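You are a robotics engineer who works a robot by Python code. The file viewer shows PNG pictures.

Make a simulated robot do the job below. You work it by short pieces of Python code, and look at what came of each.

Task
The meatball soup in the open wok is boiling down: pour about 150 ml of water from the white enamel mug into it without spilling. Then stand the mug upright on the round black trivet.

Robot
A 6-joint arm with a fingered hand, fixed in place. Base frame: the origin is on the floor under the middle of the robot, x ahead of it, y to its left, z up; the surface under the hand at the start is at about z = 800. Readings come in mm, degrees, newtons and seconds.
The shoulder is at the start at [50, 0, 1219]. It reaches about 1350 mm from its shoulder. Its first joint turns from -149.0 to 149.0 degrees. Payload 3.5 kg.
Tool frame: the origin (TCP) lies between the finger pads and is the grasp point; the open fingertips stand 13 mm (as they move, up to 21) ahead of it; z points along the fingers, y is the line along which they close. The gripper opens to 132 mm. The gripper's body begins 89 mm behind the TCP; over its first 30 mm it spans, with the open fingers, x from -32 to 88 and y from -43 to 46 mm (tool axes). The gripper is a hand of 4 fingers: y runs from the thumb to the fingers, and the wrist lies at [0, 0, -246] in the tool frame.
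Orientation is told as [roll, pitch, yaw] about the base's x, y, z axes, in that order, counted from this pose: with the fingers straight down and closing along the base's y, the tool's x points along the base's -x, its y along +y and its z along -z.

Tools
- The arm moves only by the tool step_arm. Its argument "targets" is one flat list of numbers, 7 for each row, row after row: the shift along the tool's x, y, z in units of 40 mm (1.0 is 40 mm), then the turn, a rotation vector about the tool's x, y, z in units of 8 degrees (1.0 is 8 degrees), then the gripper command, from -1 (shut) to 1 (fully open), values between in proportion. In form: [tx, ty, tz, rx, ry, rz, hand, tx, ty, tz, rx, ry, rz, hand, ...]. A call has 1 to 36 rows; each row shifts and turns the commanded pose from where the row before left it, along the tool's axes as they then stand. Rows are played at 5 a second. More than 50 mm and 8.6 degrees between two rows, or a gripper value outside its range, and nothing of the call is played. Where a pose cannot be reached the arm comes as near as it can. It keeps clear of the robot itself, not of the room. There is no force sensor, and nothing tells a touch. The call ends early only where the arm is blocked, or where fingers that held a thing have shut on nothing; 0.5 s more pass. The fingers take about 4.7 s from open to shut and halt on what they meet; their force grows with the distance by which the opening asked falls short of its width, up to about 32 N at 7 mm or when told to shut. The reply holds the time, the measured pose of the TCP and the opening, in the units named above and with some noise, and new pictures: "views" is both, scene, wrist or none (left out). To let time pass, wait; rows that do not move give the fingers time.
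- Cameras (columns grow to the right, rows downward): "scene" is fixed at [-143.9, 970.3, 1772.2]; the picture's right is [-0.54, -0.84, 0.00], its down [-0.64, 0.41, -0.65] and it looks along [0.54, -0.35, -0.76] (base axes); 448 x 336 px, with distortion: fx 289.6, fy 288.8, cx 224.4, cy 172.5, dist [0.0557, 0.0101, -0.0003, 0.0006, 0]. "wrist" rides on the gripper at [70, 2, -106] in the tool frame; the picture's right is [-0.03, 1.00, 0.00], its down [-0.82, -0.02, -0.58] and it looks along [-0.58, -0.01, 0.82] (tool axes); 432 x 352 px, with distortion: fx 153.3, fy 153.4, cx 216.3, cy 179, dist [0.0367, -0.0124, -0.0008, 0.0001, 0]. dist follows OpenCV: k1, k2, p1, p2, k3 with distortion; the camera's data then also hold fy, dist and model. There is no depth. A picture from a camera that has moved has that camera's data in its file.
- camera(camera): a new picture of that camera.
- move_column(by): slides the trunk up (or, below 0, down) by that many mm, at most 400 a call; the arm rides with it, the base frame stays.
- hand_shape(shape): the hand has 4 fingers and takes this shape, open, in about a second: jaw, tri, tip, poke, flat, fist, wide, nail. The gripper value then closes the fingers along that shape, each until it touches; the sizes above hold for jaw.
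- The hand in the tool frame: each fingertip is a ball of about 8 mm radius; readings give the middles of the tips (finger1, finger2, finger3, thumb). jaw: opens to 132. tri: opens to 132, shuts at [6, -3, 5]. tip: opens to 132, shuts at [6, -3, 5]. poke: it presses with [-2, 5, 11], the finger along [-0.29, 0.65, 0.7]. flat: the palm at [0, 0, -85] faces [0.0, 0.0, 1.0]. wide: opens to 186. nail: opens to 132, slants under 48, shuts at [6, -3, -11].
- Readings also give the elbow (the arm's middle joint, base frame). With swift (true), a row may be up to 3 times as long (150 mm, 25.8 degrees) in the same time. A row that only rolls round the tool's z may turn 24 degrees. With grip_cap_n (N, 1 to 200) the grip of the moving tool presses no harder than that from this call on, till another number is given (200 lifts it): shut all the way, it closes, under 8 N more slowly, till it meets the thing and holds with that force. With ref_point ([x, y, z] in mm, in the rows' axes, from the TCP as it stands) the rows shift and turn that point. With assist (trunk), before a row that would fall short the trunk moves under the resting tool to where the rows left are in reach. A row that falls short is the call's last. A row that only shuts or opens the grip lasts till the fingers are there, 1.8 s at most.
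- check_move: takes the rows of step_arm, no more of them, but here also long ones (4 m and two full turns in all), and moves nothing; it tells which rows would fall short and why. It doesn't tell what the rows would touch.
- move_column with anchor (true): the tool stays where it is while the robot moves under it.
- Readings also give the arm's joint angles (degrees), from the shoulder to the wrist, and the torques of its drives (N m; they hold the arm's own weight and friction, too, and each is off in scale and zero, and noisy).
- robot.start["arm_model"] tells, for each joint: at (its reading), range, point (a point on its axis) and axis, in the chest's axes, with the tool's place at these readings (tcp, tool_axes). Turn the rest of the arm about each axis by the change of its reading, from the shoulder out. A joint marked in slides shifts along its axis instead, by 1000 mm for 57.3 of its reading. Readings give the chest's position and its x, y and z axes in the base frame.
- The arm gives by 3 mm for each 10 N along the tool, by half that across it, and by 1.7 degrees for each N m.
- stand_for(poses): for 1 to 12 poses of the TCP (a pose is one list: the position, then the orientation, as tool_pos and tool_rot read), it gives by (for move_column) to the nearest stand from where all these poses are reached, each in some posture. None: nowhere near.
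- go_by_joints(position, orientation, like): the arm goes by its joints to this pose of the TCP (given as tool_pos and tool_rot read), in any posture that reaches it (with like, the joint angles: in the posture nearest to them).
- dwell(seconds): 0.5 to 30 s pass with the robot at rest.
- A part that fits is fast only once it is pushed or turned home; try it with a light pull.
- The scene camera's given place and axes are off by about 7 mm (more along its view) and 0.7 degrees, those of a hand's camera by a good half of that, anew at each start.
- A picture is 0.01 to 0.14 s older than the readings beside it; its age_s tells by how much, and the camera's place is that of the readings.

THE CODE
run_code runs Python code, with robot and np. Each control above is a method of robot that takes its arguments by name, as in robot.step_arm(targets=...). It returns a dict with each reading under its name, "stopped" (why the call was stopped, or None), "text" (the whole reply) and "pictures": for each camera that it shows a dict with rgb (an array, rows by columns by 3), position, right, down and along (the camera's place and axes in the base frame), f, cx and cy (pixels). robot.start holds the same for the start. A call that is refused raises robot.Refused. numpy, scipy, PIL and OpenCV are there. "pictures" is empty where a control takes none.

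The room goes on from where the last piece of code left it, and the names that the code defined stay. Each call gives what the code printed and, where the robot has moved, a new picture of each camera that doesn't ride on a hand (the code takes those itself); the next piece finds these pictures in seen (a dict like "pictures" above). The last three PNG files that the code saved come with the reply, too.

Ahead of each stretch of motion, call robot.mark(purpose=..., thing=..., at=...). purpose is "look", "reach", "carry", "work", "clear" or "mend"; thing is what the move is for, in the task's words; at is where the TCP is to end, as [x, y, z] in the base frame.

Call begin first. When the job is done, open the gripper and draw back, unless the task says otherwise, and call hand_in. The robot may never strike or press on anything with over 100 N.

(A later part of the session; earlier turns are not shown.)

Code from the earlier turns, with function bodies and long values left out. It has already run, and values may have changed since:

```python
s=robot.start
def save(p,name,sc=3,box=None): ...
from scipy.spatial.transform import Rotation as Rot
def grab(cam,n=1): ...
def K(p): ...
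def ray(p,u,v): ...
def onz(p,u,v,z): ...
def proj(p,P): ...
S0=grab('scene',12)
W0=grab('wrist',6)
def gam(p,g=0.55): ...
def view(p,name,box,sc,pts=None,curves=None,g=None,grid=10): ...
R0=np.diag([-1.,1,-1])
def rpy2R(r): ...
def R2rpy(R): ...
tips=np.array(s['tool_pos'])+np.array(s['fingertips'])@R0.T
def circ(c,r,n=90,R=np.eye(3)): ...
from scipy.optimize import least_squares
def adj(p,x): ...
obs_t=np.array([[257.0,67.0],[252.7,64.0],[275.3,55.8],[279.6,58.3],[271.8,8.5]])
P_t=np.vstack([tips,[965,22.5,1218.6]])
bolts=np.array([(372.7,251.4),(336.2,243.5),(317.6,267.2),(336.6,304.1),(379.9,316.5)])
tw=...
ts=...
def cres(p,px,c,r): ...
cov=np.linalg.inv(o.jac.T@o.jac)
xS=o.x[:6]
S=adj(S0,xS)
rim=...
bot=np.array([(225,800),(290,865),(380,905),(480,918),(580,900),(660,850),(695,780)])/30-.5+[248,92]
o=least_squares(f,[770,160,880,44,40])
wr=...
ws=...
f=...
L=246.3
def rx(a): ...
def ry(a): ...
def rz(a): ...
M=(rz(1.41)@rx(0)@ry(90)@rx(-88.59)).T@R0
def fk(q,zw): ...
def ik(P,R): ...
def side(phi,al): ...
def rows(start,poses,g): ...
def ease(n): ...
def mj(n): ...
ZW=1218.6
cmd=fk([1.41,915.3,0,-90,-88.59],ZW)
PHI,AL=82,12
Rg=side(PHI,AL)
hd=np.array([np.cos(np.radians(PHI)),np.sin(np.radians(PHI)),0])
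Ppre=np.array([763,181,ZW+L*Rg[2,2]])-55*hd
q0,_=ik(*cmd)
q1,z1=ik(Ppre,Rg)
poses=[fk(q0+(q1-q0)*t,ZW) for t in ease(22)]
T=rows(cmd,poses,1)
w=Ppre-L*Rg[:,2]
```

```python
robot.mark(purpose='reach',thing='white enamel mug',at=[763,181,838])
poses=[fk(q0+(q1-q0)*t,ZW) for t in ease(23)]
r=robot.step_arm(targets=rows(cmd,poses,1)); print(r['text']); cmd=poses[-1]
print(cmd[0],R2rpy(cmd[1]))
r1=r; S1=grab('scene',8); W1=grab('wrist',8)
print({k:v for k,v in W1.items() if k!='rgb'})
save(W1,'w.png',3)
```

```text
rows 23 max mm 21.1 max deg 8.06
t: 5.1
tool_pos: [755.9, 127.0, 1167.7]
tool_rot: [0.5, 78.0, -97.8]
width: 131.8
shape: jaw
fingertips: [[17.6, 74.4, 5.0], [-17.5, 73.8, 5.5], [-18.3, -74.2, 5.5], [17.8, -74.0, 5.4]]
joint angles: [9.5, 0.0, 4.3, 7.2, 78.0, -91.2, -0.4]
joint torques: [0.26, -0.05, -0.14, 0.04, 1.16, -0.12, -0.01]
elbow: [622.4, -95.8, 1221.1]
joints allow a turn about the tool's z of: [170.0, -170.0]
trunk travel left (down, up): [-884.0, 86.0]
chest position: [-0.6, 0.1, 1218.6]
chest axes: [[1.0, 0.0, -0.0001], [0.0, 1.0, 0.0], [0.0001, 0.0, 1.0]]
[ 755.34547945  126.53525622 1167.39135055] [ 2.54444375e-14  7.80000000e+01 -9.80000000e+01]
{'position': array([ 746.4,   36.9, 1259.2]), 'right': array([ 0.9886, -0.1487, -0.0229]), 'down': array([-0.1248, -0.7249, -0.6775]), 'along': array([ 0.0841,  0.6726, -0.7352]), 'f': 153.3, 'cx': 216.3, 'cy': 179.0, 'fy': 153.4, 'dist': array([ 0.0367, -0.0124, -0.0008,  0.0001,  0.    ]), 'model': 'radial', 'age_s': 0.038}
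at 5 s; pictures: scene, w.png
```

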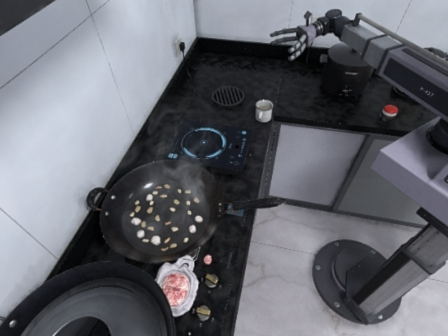

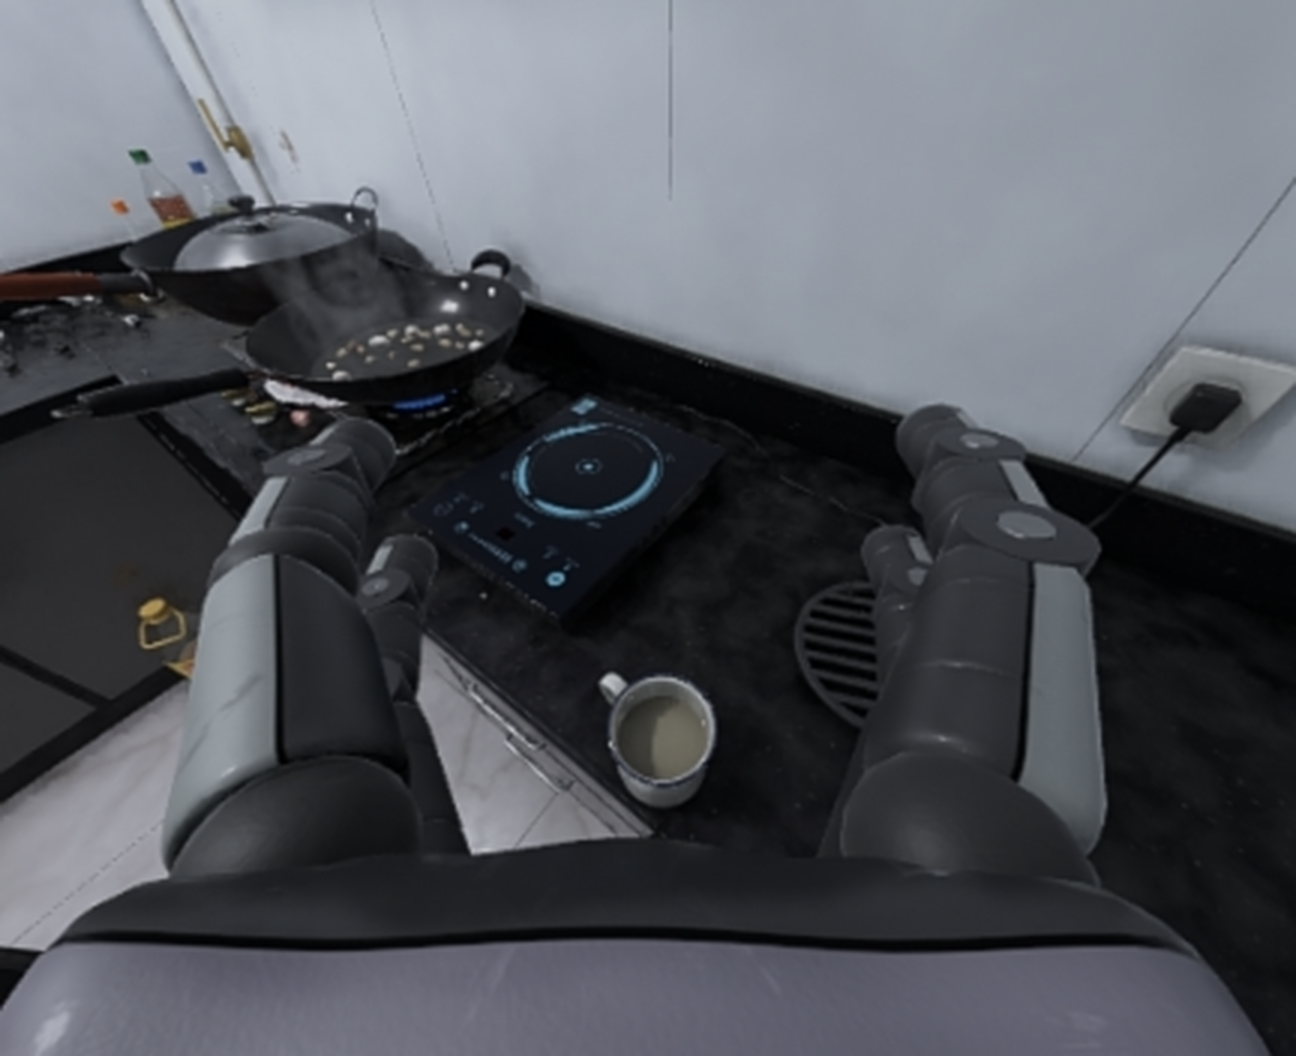

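```python
view(W1,'a.png',(190,215,250,275),18,grid=5)
view(W1,'b.png',(10,70,250,210),6,g=.55)
view(S1,'c.png',(160,110,280,200),10,g=.6)
print(onz(W1,220.5,243,879))
```

```text
[768.53552685 174.32035236 879.        ]
at 5 s; pictures: a.png, b.png, c.png
```

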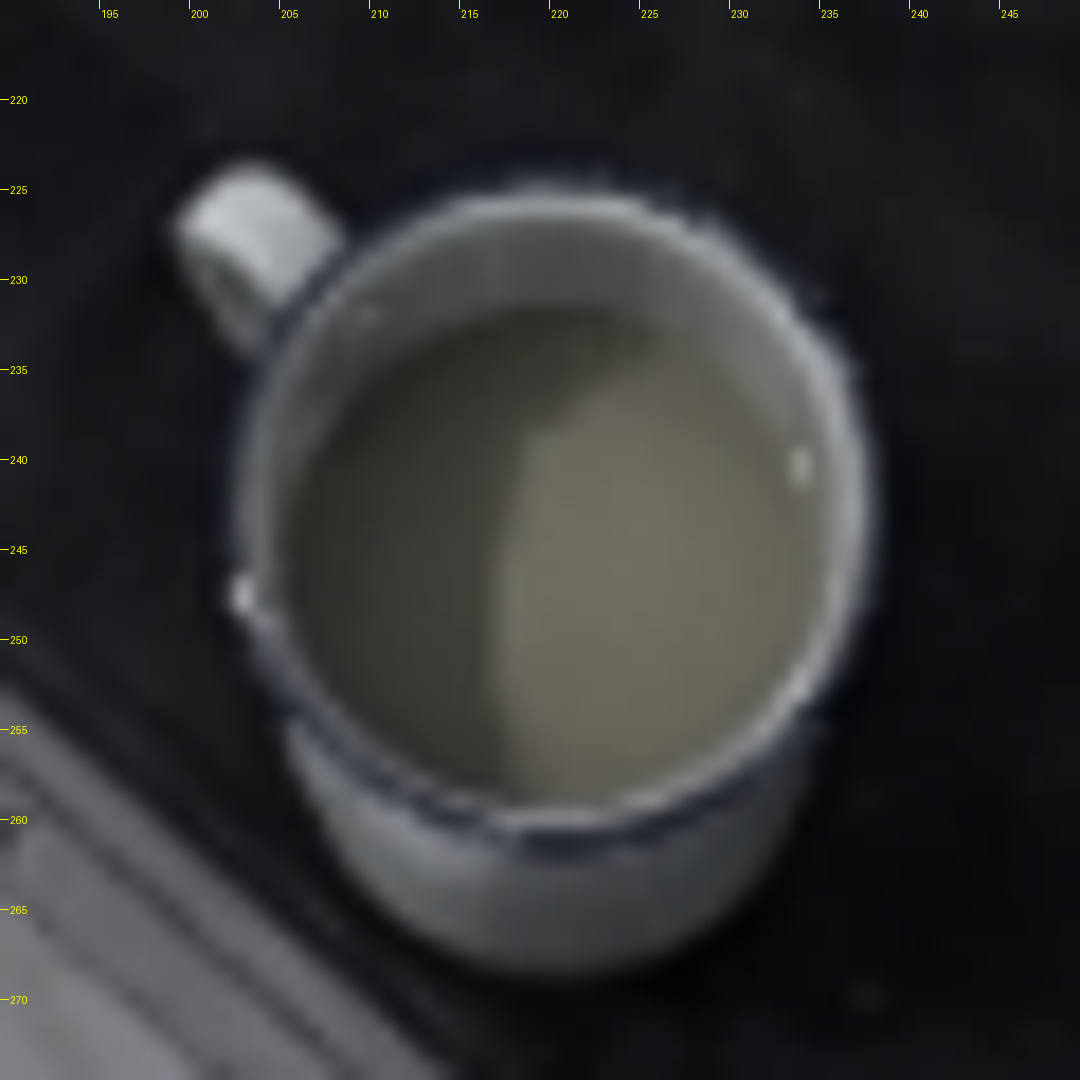

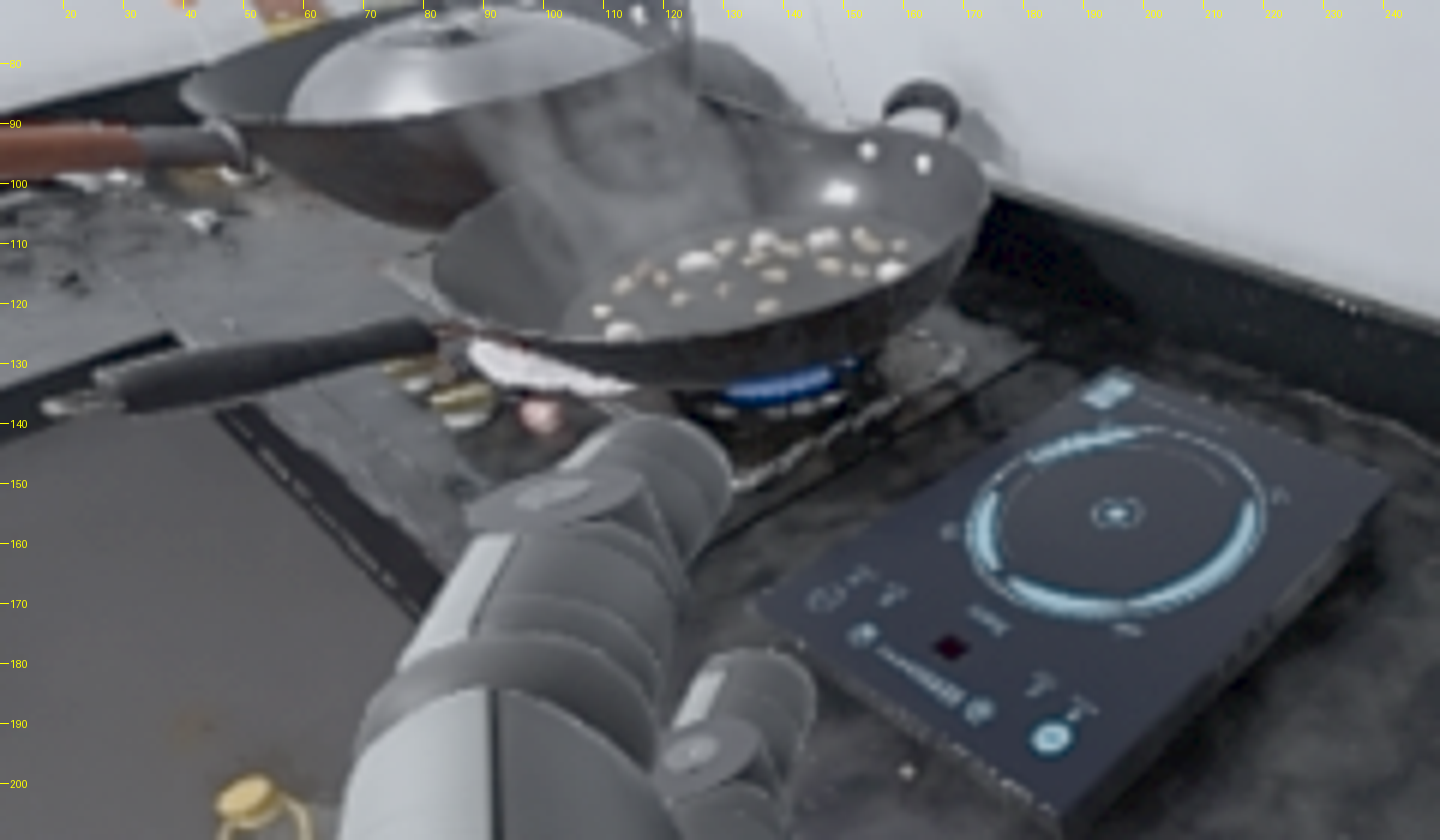

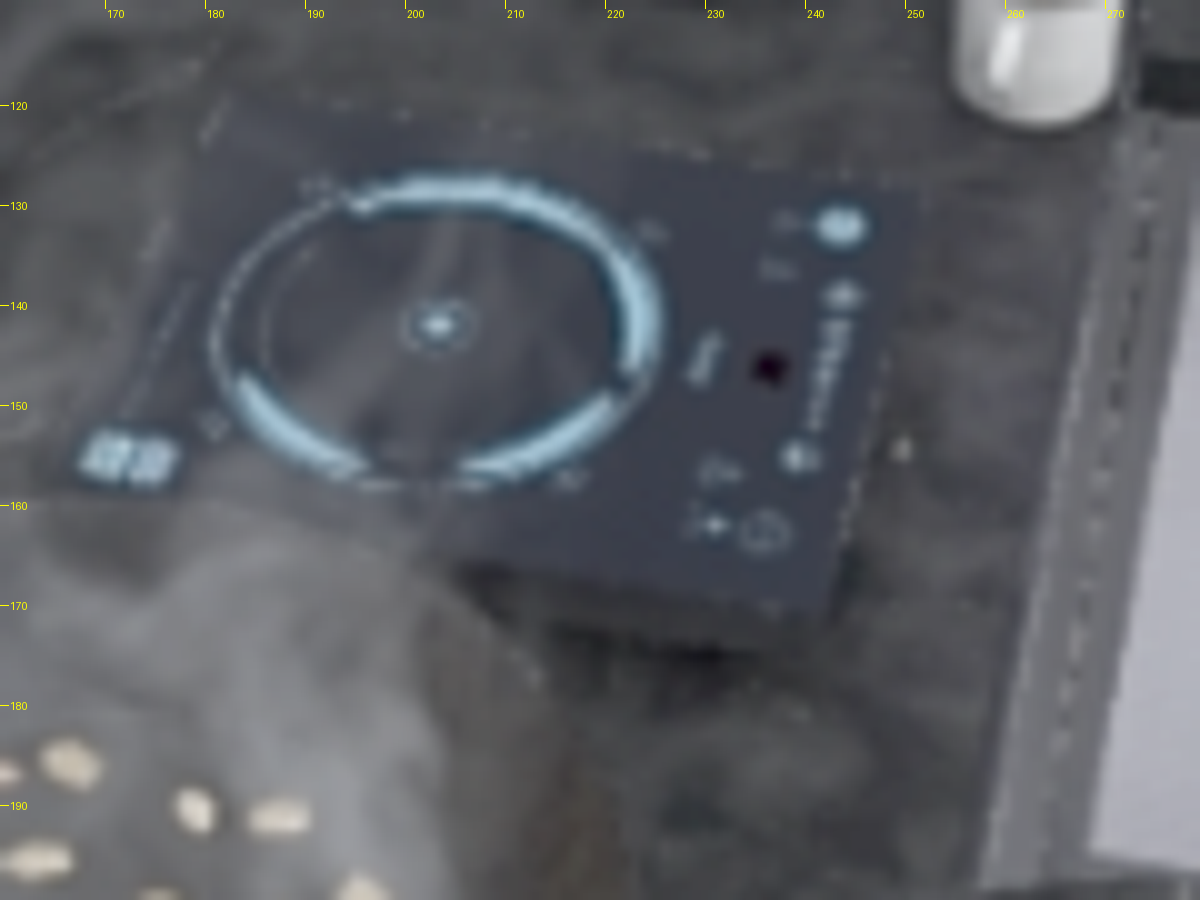

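```python
def adjc(p,x):
    A=np.stack([p['right'],p['down'],p['along']],1); return adj(p,np.r_[A@x[:3],A@x[3:6]])
b_=lambda *a: np.array(a,float)/6-.5+[10,70]
c_=lambda *a: np.array(a,float)/10-.5+[160,110]
k_=lambda *a: np.array(a,float)/6-.5+[80,145]
corr={'hobc':(c_(438,324),b_(1116,513)),'btn':(c_(841,226),b_(1052,737)),'blk':(c_(769,368),b_(951,648)),'b2':(c_(843,295),b_(978,711)),'b3':(c_(799,457),b_(863,636)),
'qr':(c_(129,459),b_(1107,392)),'speck':(c_(902,449),b_(907,771)),'riv1':(k_(199,314),b_(923,162)),'riv2':(k_(161,412),b_(868,150)),'ball':(k_(767,687),b_(541,414)),'htip':(k_(1232,329),b_(43,407))}
def tri(cams,pxs):
    A=np.zeros((3,3));b=np.zeros(3)
    for p,px in zip(cams,pxs):
        d=ray(p,*px); N=np.eye(3)-np.outer(d,d); A+=N; b+=N@p['position']
    return np.linalg.solve(A,b)
X0=np.array([tri([S,W1],v) for v in corr.values()])
rim1=np.array([(550,205),(700,232),(800,320),(852,440),(850,570),(797,690),(690,785),(560,818),(420,790),(315,715),(250,600),(252,460),(300,330),(400,240)])/18-.5+[190,215]
bot1=np.array([(320,835),(380,912),(460,960),(560,978),(660,958),(740,905),(795,820)])/18-.5+[190,215]
wr1=np.array([b_(*a) for a in [(432,270),(450,228),(500,192),(470,320),(560,338),(660,340),(760,325),(860,293),(940,252),(989,190),(965,152),(880,128),(800,127)]])
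cs=np.array([v[0] for v in corr.values()]); cw=np.array([v[1] for v in corr.values()])
sg=np.array([.3]*9+[.8,1.2])[:,None]
def f(x):
    q=adj(S0,x[:6]); w0=adjc(W0,x[6:12]+np.r_[0,0,0,x[19:22]]); w1=adjc(W1,x[6:12]+np.r_[0,0,0,x[22:25]])
    rb,ab,zb=x[12:15]; c=x[15:18]; rt=x[18]; m=x[25:32]; wk=x[32:36]; X=x[36:].reshape(-1,3)
    an=np.radians(ab+60*np.arange(5)); B=np.stack([rb*np.cos(an),rb*np.sin(an),zb+0*an],1)
    return np.concatenate([(proj(q,P_t)-obs_t).ravel()/.8,(proj(q,B)-bolts).ravel()/.4,cres(q,ts,c,rt)/.8,cres(w0,tw,c,rt)/.7,x[:3]/7,x[3:6]/.7,x[6:9]/2.5,x[9:12]/.4,x[19:25]/.12,[(zb-22)/10],
      (proj(q,X)-cs).ravel()/np.repeat(sg,2),(proj(w1,X)-cw).ravel()/np.repeat(sg,2),(X[1:6,2]-X[0,2])/.5,
      cres(q,rim,m[:3],m[3])/.4,cres(w1,rim1,m[:3],m[4])/.4,cres(q,bot,np.r_[m[:2],m[5]],m[6])/.4,cres(w1,bot1,np.r_[m[:2],m[5]],m[6])/.4,
      cres(q,wr,wk[:3],wk[3])/1,cres(w1,wr1,wk[:3],wk[3])/1])
o=least_squares(f,np.r_[xS,np.zeros(6),218,-76,30,1010,239,814,92,np.zeros(6),765,178,879,44,42,802,41,441,870,950,205,X0.ravel()])
x=o.x; sd=np.sqrt(np.diag(np.linalg.inv(o.jac.T@o.jac))); np.set_printoptions(suppress=True,precision=2,linewidth=150)
print(o.cost,'scene',x[:6],'wrist',x[6:12],'base',x[12:15]); print('trivet',x[15:19],sd[15:19]); print('mug',x[25:32],sd[25:32]); print('wok',x[32:36],sd[32:36])
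for k,X in zip(corr,x[36:].reshape(-1,3)): print(k,X)
xB=x.copy(); S=adj(S0,x[:6]); w1=adjc(W1,x[6:12]+np.r_[0,0,0,x[22:25]])
h=onz(w1,202.3,226,860); print('handle',h,np.degrees(np.arctan2(h[1]-x[26],h[0]-x[25])),np.hypot(h[1]-x[26],h[0]-x[25]))
q=least_squares(lambda y: cres(S,ws,np.r_[x[32:34],y[0]],y[1]),[890,150]); print('soup',q.x)
```

```text
19.502138184022133 scene [-1.33  3.25  8.86  1.11 -0.31  0.35] wrist [-0.62 -0.15  1.24 -0.12 -0.14  0.06] base [217.9  -76.53  31.11]
trivet [1011.87  239.52  813.88   91.97] [2.1  2.23 2.75 0.76]
mug [766.37 178.77 876.99  44.9   41.4  799.96  41.82] [2.26 1.57 2.4  0.77 0.39 2.86 0.76]
wok [444.56 869.11 955.42 206.81] [3.71 2.98 3.41 1.2 ]
hobc [725.   555.77 853.9 ]
btn [678.11 364.47 853.89]
blk [618.28 444.47 853.79]
b2 [637.18 390.62 853.98]
b3 [564.43 464.31 853.83]
qr [726.63 711.74 853.97]
speck [582.26 394.57 802.73]
riv1 [ 581.86 1001.21  936.44]
riv2 [ 527.18 1041.23  936.6 ]
ball [244.36 817.22 822.18]
htip [ 205.12  537.66 1008.42]
handle [726.01 233.83 860.  ] 126.24415478365857 68.27190941407791
soup [891.77 154.61]
at 5 s; pictures: none, as the robot has not moved
```

```python
r=robot.move_column(by=-235); print(r['text'])
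W2=grab('wrist',8); print(W2['position'],W2['along'])
save(W2,'w.png',3)
w2=adjc(W2,xB[6:12]); c=proj(w2,[766.4,178.8,850])[0].astype(int); print(c)
box2=(c[0]-65,c[1]-65,c[0]+55,c[1]+55); print(box2)
view(W2,'a.png',box2,10,curves=[proj(w2,circ([766.4,178.8,877],41.4)),proj(w2,circ([766.4,178.8,800],41.8))],g=.8)
```

```text
t: 8.1
tool_pos: [755.8, 126.6, 933.1]
tool_rot: [0.7, 77.8, -97.6]
width: 131.8
shape: jaw
fingertips: [[17.6, 74.4, 5.0], [-17.5, 73.8, 5.5], [-18.3, -74.2, 5.5], [17.8, -74.0, 5.4]]
joint angles: [9.5, 0.0, 4.3, 7.2, 77.9, -91.2, -0.4]
joint torques: [0.16, -0.05, -0.09, 0.04, 1.06, -0.04, 0.03]
elbow: [622.0, -94.6, 986.2]
trunk travel left (down, up): [-649.0, 321.0]
chest position: [-0.4, -0.6, 985.0]
chest axes: [[1.0, 0.0, 0.0], [0.0, 1.0, 0.0], [0.0, 0.0, 1.0]]
[ 744.6   37.2 1023.7] [ 0.08  0.67 -0.74]
[220 187]
(np.int64(155), np.int64(122), np.int64(275), np.int64(242))
at 8 s; pictures: scene, w.png, a.png
```

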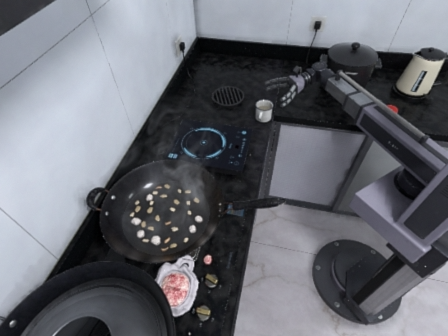

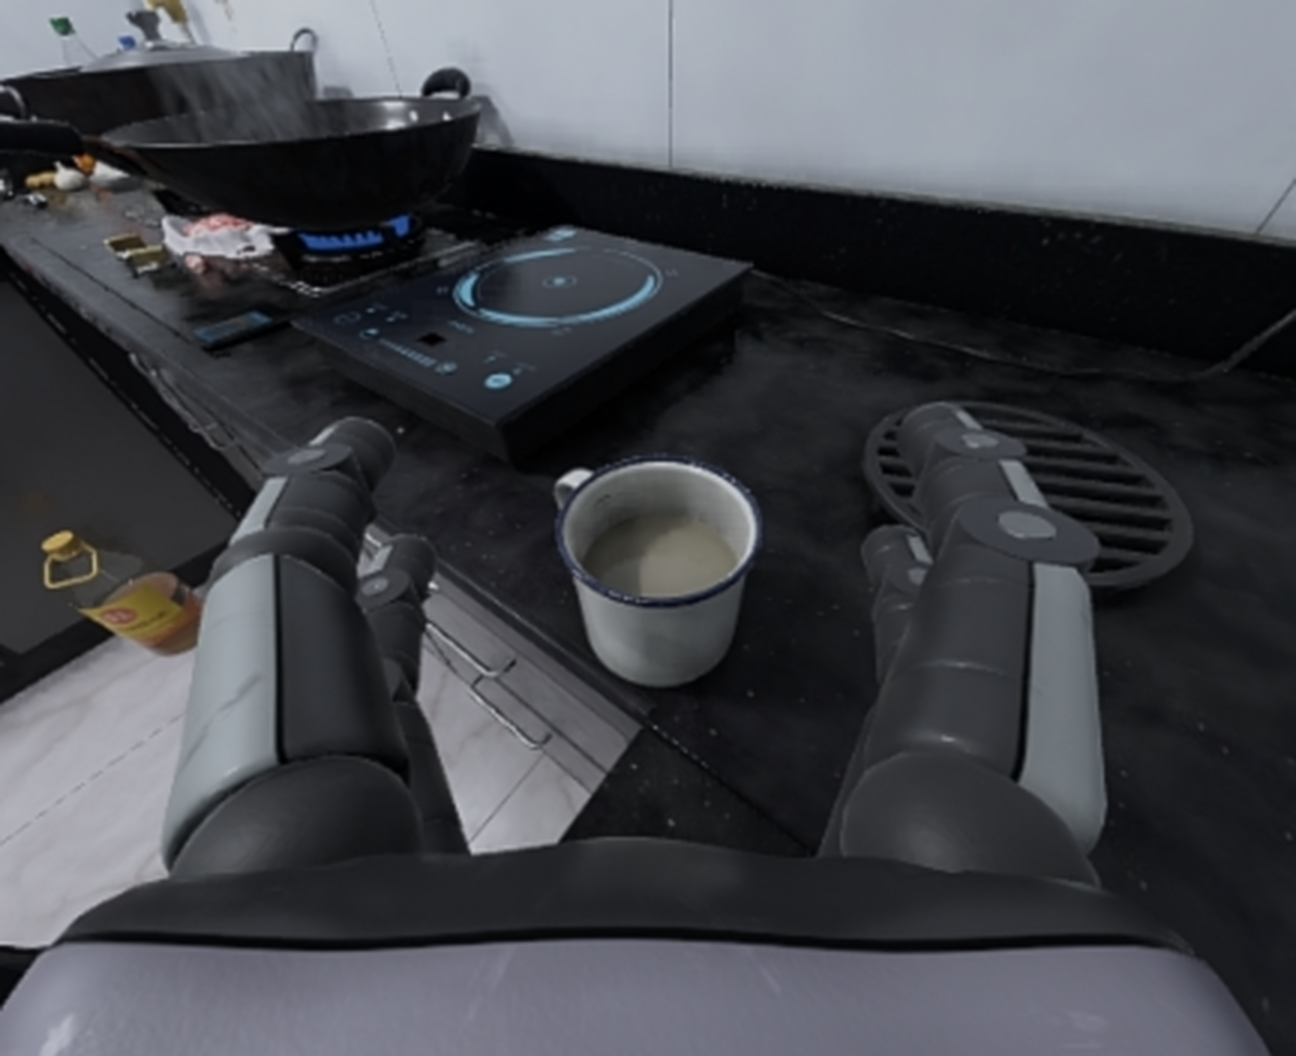

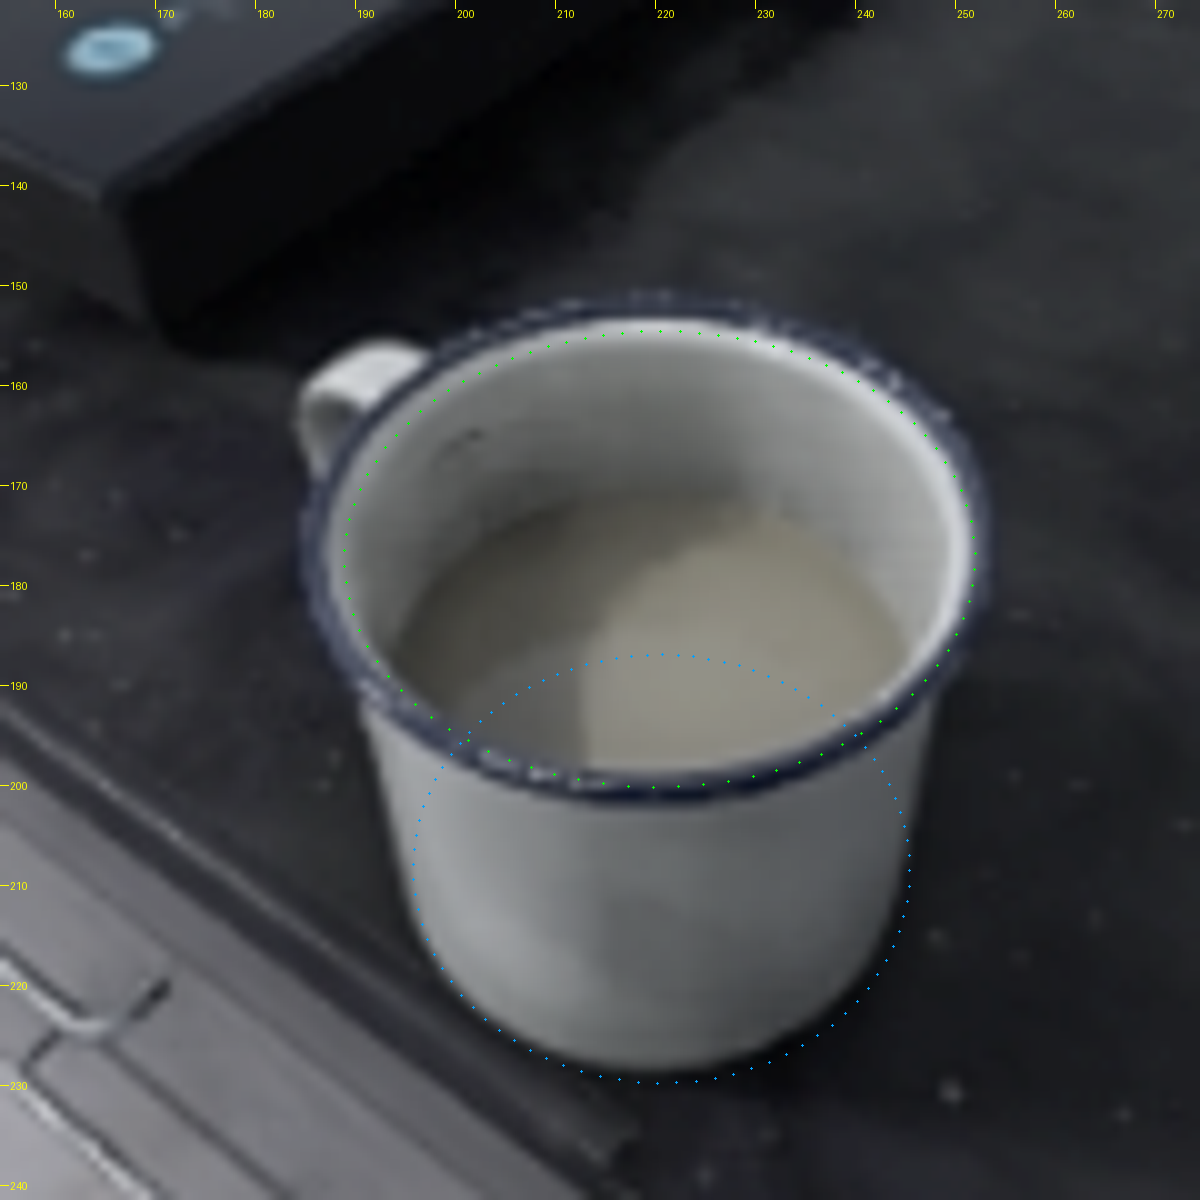

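```python
r=robot.move_column(by=-95); print(r['text']); r3=r
W3=grab('wrist',12); print(W3['position'],W3['along'])
save(W3,'w.png',3)
w3=adjc(W3,xB[6:12]); c=proj(w3,[766.4,178.8,840])[0].astype(int); print(c)
box3=(int(c[0]-70),int(c[1]-60),int(c[0]+70),int(c[1]+70)); print(box3)
view(W3,'a.png',box3,9,curves=[proj(w3,circ([766.4,178.8,877],41.4)),proj(w3,circ([766.4,178.8,800],41.8))],g=.8)
```

```text
t: 9.7
tool_pos: [755.1, 126.2, 838.4]
tool_rot: [0.7, 77.8, -97.6]
width: 131.8
shape: jaw
fingertips: [[17.6, 74.4, 5.0], [-17.5, 73.8, 5.5], [-18.3, -74.2, 5.5], [17.8, -74.0, 5.4]]
joint angles: [9.5, 0.0, 4.3, 7.2, 77.9, -91.2, -0.4]
joint torques: [-0.12, -0.02, -0.08, 0.0, 1.01, 0.0, 0.04]
elbow: [624.7, -95.5, 889.7]
trunk travel left (down, up): [-554.0, 416.0]
chest position: [-0.6, 0.2, 889.4]
chest axes: [[1.0, 0.0, 0.0], [0.0, 1.0, 0.0], [0.0, 0.0, 1.0]]
[745.7  37.6 929. ] [ 0.08  0.67 -0.74]
[218 135]
(148, 75, 288, 205)
at 10 s; pictures: scene, w.png, a.png
```

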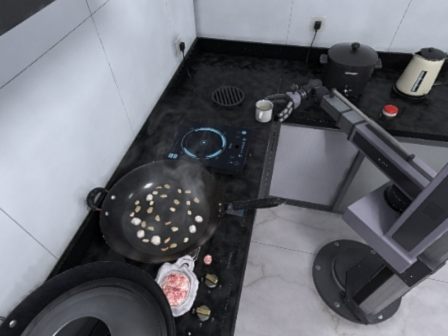

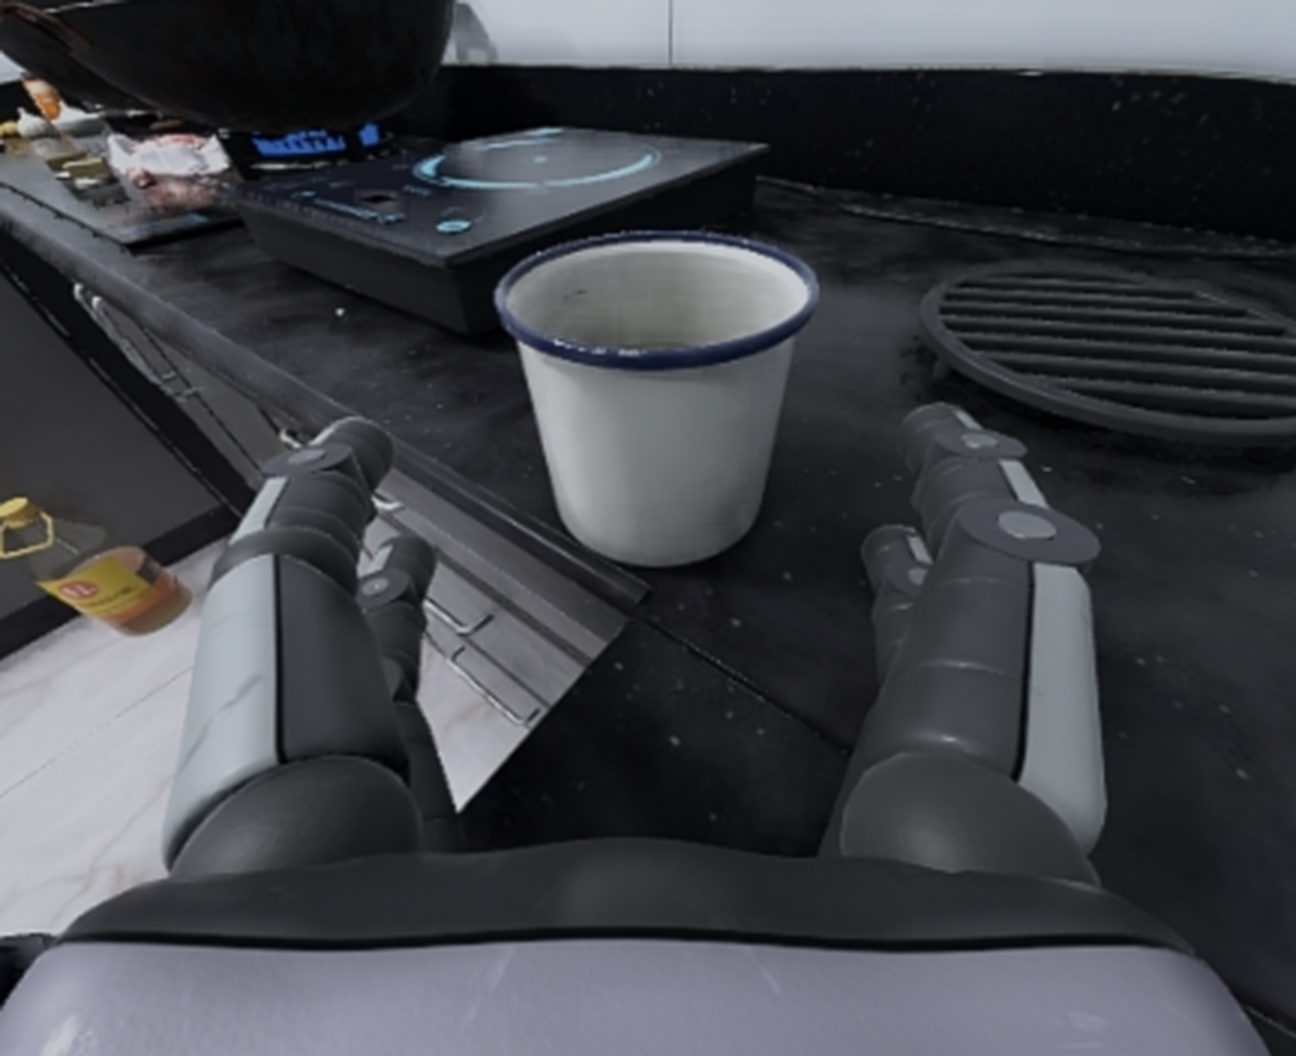

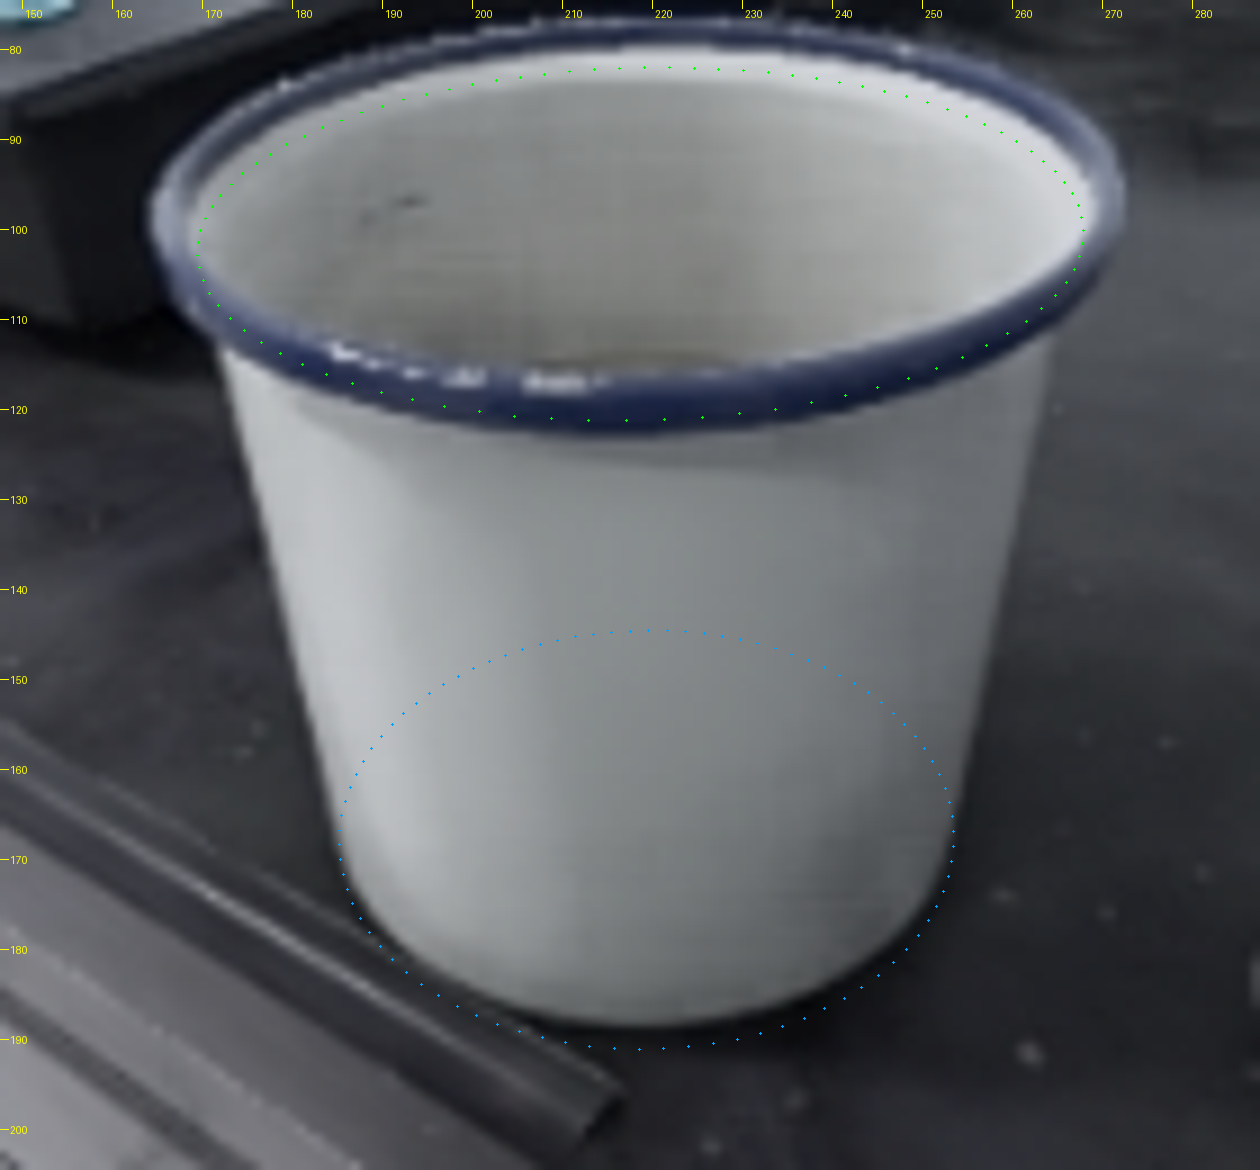

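```python
p3=lambda L_: np.array(L_,float)/9-.5+[148,75]
p2=lambda L_: np.array(L_,float)/10-.5+[155,122]
p1=lambda L_: np.array(L_,float)/18-.5+[190,215]
out3=p3([(150,220),(175,160),(280,82),(430,36),(640,15),(850,31),(1020,85),(1105,148),(1126,200),(1100,285),(1000,358),(850,412),(630,437),(420,415),(280,368),(180,298)])
in3n=p3([(230,285),(330,337),(470,366),(630,374),(790,361),(930,326),(1040,272)])
blue3=p3([(230,140),(330,90),(480,56),(640,44),(820,56),(960,92),(1050,142)])
out2=p2([(299,550),(330,460),(420,362),(540,308),(660,292),(800,318),(920,395),(980,480),(992,560),(950,670),(870,752),(770,797),(655,811),(530,795),(430,752),(335,665)])
in2n=p2([(420,692),(520,752),(655,774),(780,750),(880,688)])
out1=p1([(560,857),(420,828),(700,822),(320,755),(875,500),(232,530)])
sil3=p3([(218,350),(255,510),(295,680),(332,835),(1052,345),(1022,500),(990,660),(958,820)])
sil2=p2([(362,720),(385,815),(408,910),(937,715),(920,805),(900,900)])
bot3=p3([(375,925),(450,985),(540,1016),(640,1026),(740,1016),(830,985),(910,925)])
bot2=p2([(450,985),(540,1048),(655,1072),(770,1045),(860,975)])
wat3=p3([(560,360),(660,353),(760,358)]); wat2=p2([(395,655),(440,580),(520,520),(650,490),(780,515),(860,575),(908,650)]); wat1=p1([(555,303),(440,330),(340,430),(700,345),(780,430)])
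flo2=p2([(450,700),(510,655),(575,628)])
def raycirc(p,px,c,r):
    C=circ(c,r,1440)-p['position']; out=[]
    for u,v in px:
        d=ray(p,u,v); D=np.sum(C*C,1)-(C@d)**2; i=D.argmin(); a,b,e=D[i-1],D[i],D[(i+1)%1440]
        out.append(np.sqrt(max(b-(a-e)**2/(8*(a-2*b+e)),1e-9)))
    return np.array(out)
def rayaxis(p,px,c):
    o_=[]
    for u,v in px:
        d=ray(p,u,v); n=np.cross(d,[0,0,1]); n/=np.linalg.norm(n); e=np.r_[c[:2],0]-p['position']; t=(e[:2]@d[:2])/(d[:2]@d[:2]); o_.append((abs(e@n),p['position'][2]+t*d[2]))
    return np.array(o_)
# same mount orientation in all three views: average it
Wm={k:np.mean([W[k] for W in (W1,W2,W3)],0) for k in('right','down','along')}
base=[]
for W,z in zip((W1,W2,W3),(1259,1024,929)):
    q=dict(W); q.update(Wm); q['position']=np.r_[np.mean([V['position'][:2] for V in (W1,W2,W3)],0),z]; base.append(q)
def cams(x): return [adjc(b,xB[6:12]+np.r_[0,0,0,x[:3]]) for b in base]
def f(x):
    a,b,c=cams(x); m=x[3:6]; Rr,rt,ro,zb,rb=x[6:11]
    return np.r_[x[:3]/.25*.3,raycirc(c,np.vstack([out3,in3n]),m,Rr)-rt,(raycirc(b,np.vstack([out2,in2n]),m,Rr)-rt)*.8,(raycirc(a,out1,m,Rr)-rt)*.4,rayaxis(c,sil3,m)[:,0]-ro,rayaxis(b,sil2,m)[:,0]-ro,
       raycirc(c,bot3,np.r_[m[:2],zb+rb],ro-rb)-rb,raycirc(b,bot2,np.r_[m[:2],zb+rb],ro-rb)-rb,(raycirc(a,bot1,np.r_[m[:2],zb+rb],ro-rb)-rb)*.4,(rb-5)*.2]
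o=least_squares(f,[0,0,0,765.5,179,880,43,2.3,41,801,5]); xm=o.x; print(xm,o.cost,np.abs(o.fun).max())
a,b,c=cams(xm); m=xm[3:6]; print(rayaxis(c,sil3,m).T)
def wallz(p,px,c,r):
    o_=[]
    for u,v in px:
        d=ray(p,u,v); e=p['position'][:2]-c[:2]; A=d[:2]@d[:2]; B=e@d[:2]; D=B*B-A*(e@e-r*r)
        o_.append(p['position'][2]+d[2]*(-B+np.sqrt(max(D,0)))/A)
    return np.array(o_)
for ri in(38,39,39.5,40,41): print(ri,wallz(a,wat1,m,ri),wallz(b,wat2,m,ri),wallz(c,wat3,m,ri),'floor',wallz(b,flo2,m,ri))
print('speck',tri([b,c],[p2((951,1092)),p3((1030,1053))]),tri([b,c],[p2((705,1174)),p3((797,1100))]))
im=W2['rgb'].astype(float); y=(im[...,0]+im[...,1])/2; k=(y-im[...,2])/(y+1); 
q=dict(W2); q['rgb']=np.repeat(np.clip((k+.02)*1200,0,255)[...,None],3,2).astype(np.uint8); view(q,'a.png',(180,145,260,210),14)
view(W2,'b.png',(280,125,410,205),9,g=.5); view(W3,'c.png',(295,75,432,165),9,g=.5)
```

```text
[  0.12   0.08  -0.07 766.35 179.69 879.22  43.28   2.13  41.91 800.78   3.88] 4.522841563323642 0.8320884330343166
[[ 41.63  41.8   41.93  41.98  41.12  41.43  41.68  41.95]
 [869.63 853.05 831.5  807.09 868.25 852.34 832.5  808.04]]
38 [848.79 847.66 842.04 851.39 852.68] [846.67 845.8  846.54 847.16 847.71 847.08 850.33] [845.75 845.83 846.42] floor [817.85 815.64 815.24]
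39 [846.53 845.21 838.59 848.72 848.77] [843.58 844.25 845.43 846.18 846.59 845.47 846.56] [845.29 845.37 845.93] floor [815.93 814.25 814.03]
39.5 [845.4  843.98 836.89 847.39 846.87] [842.19 843.49 844.88 845.7  846.03 844.69 844.95] [845.05 845.14 845.69] floor [814.99 813.56 813.43]
40 [844.27 842.77 835.21 846.07 845.  ] [840.87 842.74 844.33 845.21 845.47 843.91 843.46] [844.82 844.91 845.45] floor [814.07 812.87 812.83]
41 [842.   840.33 831.9  843.44 841.35] [838.42 841.26 843.23 844.24 844.36 842.39 840.74] [844.35 844.46 844.96] floor [812.26 811.5  811.63]
speck [803.96 129.98 799.97] [766.53 112.41 824.62]
at 10 s; pictures: a.png, b.png, c.png
```

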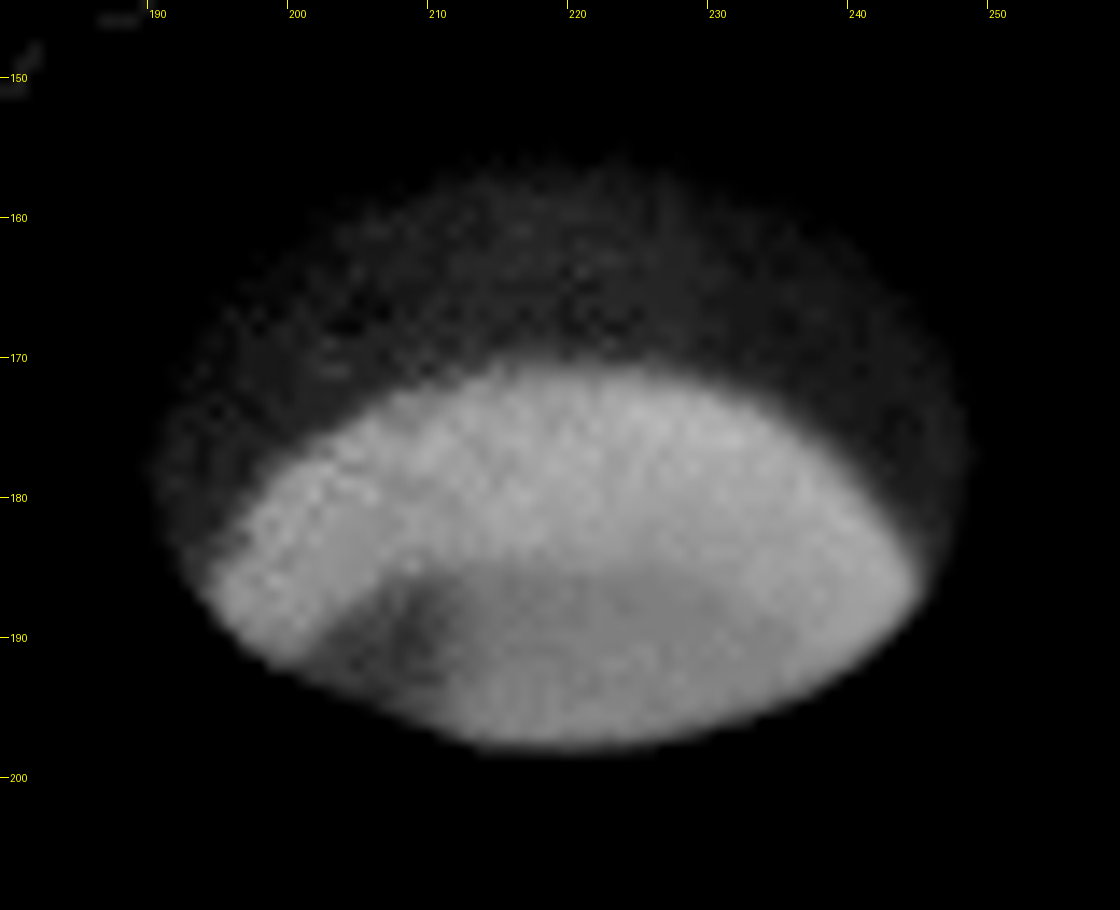

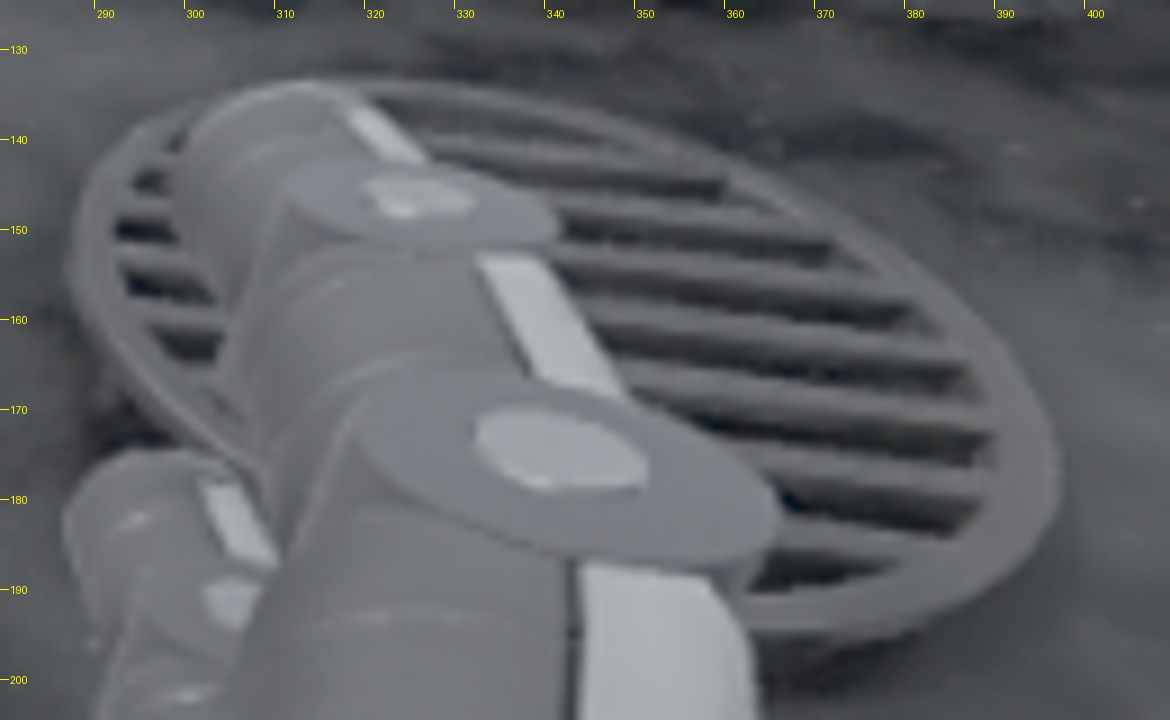

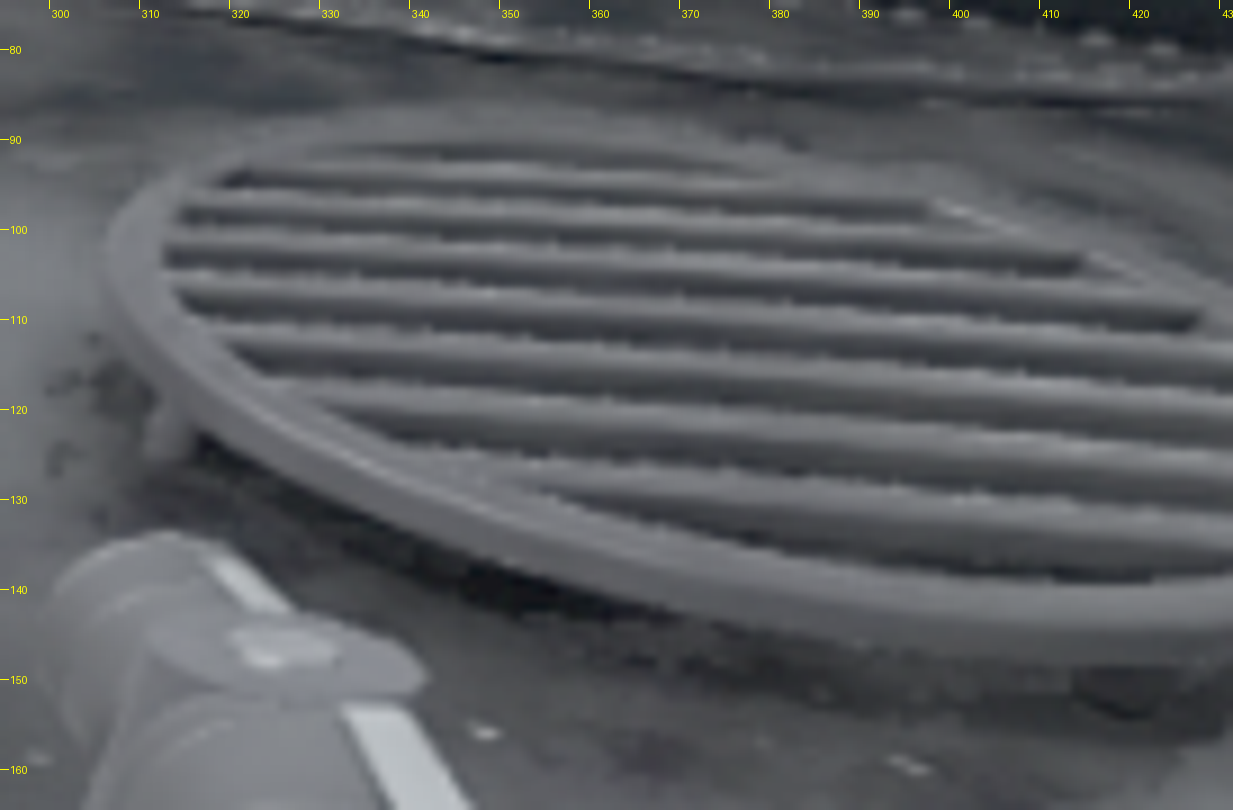

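```python
ZW=1218.6-330
cmd=(cmd[0]+[0,0,-330],cmd[1])
Pg=np.array([766.0,179.7,cmd[0][2]])
poses=[(cmd[0]+(Pg-cmd[0])*t,Rg) for t in ease(7)]
g=list(np.linspace(1,.6,8)[1:])
poses+= [poses[-1]]*2; g+=[0.0,-1]
T=rows(cmd,poses,np.array(g)); print(robot.check_move(targets=T)['text'])
robot.mark(purpose='reach',thing='white enamel mug',at=[float(v) for v in Pg])
r=robot.step_arm(targets=T); print(r['text']); cmd=poses[-1]; r4=r
W4=grab('wrist',16); save(W4,'w.png',3)
view(W4,'a.png',(125,85,315,235),7)
```

```text
rows 9 max mm 11.5 max deg 0.0
every row is in reach
fingertips at the last pose, as now bent (base frame): [[841.0, 178.0, 854.0], [840.0, 170.0, 819.0], [693.0, 191.0, 819.0], [694.0, 198.0, 854.0]]
t: 12.6
tool_pos: [767.4, 180.9, 837.2]
tool_rot: [0.3, 77.8, -97.8]
width: 71.4
shape: jaw
fingertips: [[18.6, 42.1, 6.0], [-18.4, 43.8, 4.7], [-17.9, -44.6, 4.4], [19.1, -44.1, 4.7]]
joint angles: [4.9, 0.0, 4.5, 7.3, 77.7, -86.8, 0.6]
joint torques: [0.56, -0.05, -1.08, -0.99, 0.27, -0.08, 0.0]
elbow: [632.6, -50.2, 890.7]
joints allow a turn about the tool's z of: [170.0, -170.0]
trunk travel left (down, up): [-554.0, 416.0]
chest position: [-0.7, 0.3, 889.5]
chest axes: [[1.0, 0.0, 0.0002], [0.0, 1.0, -0.0001], [-0.0002, 0.0001, 1.0]]
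at 13 s; pictures: scene, w.png, a.png
```

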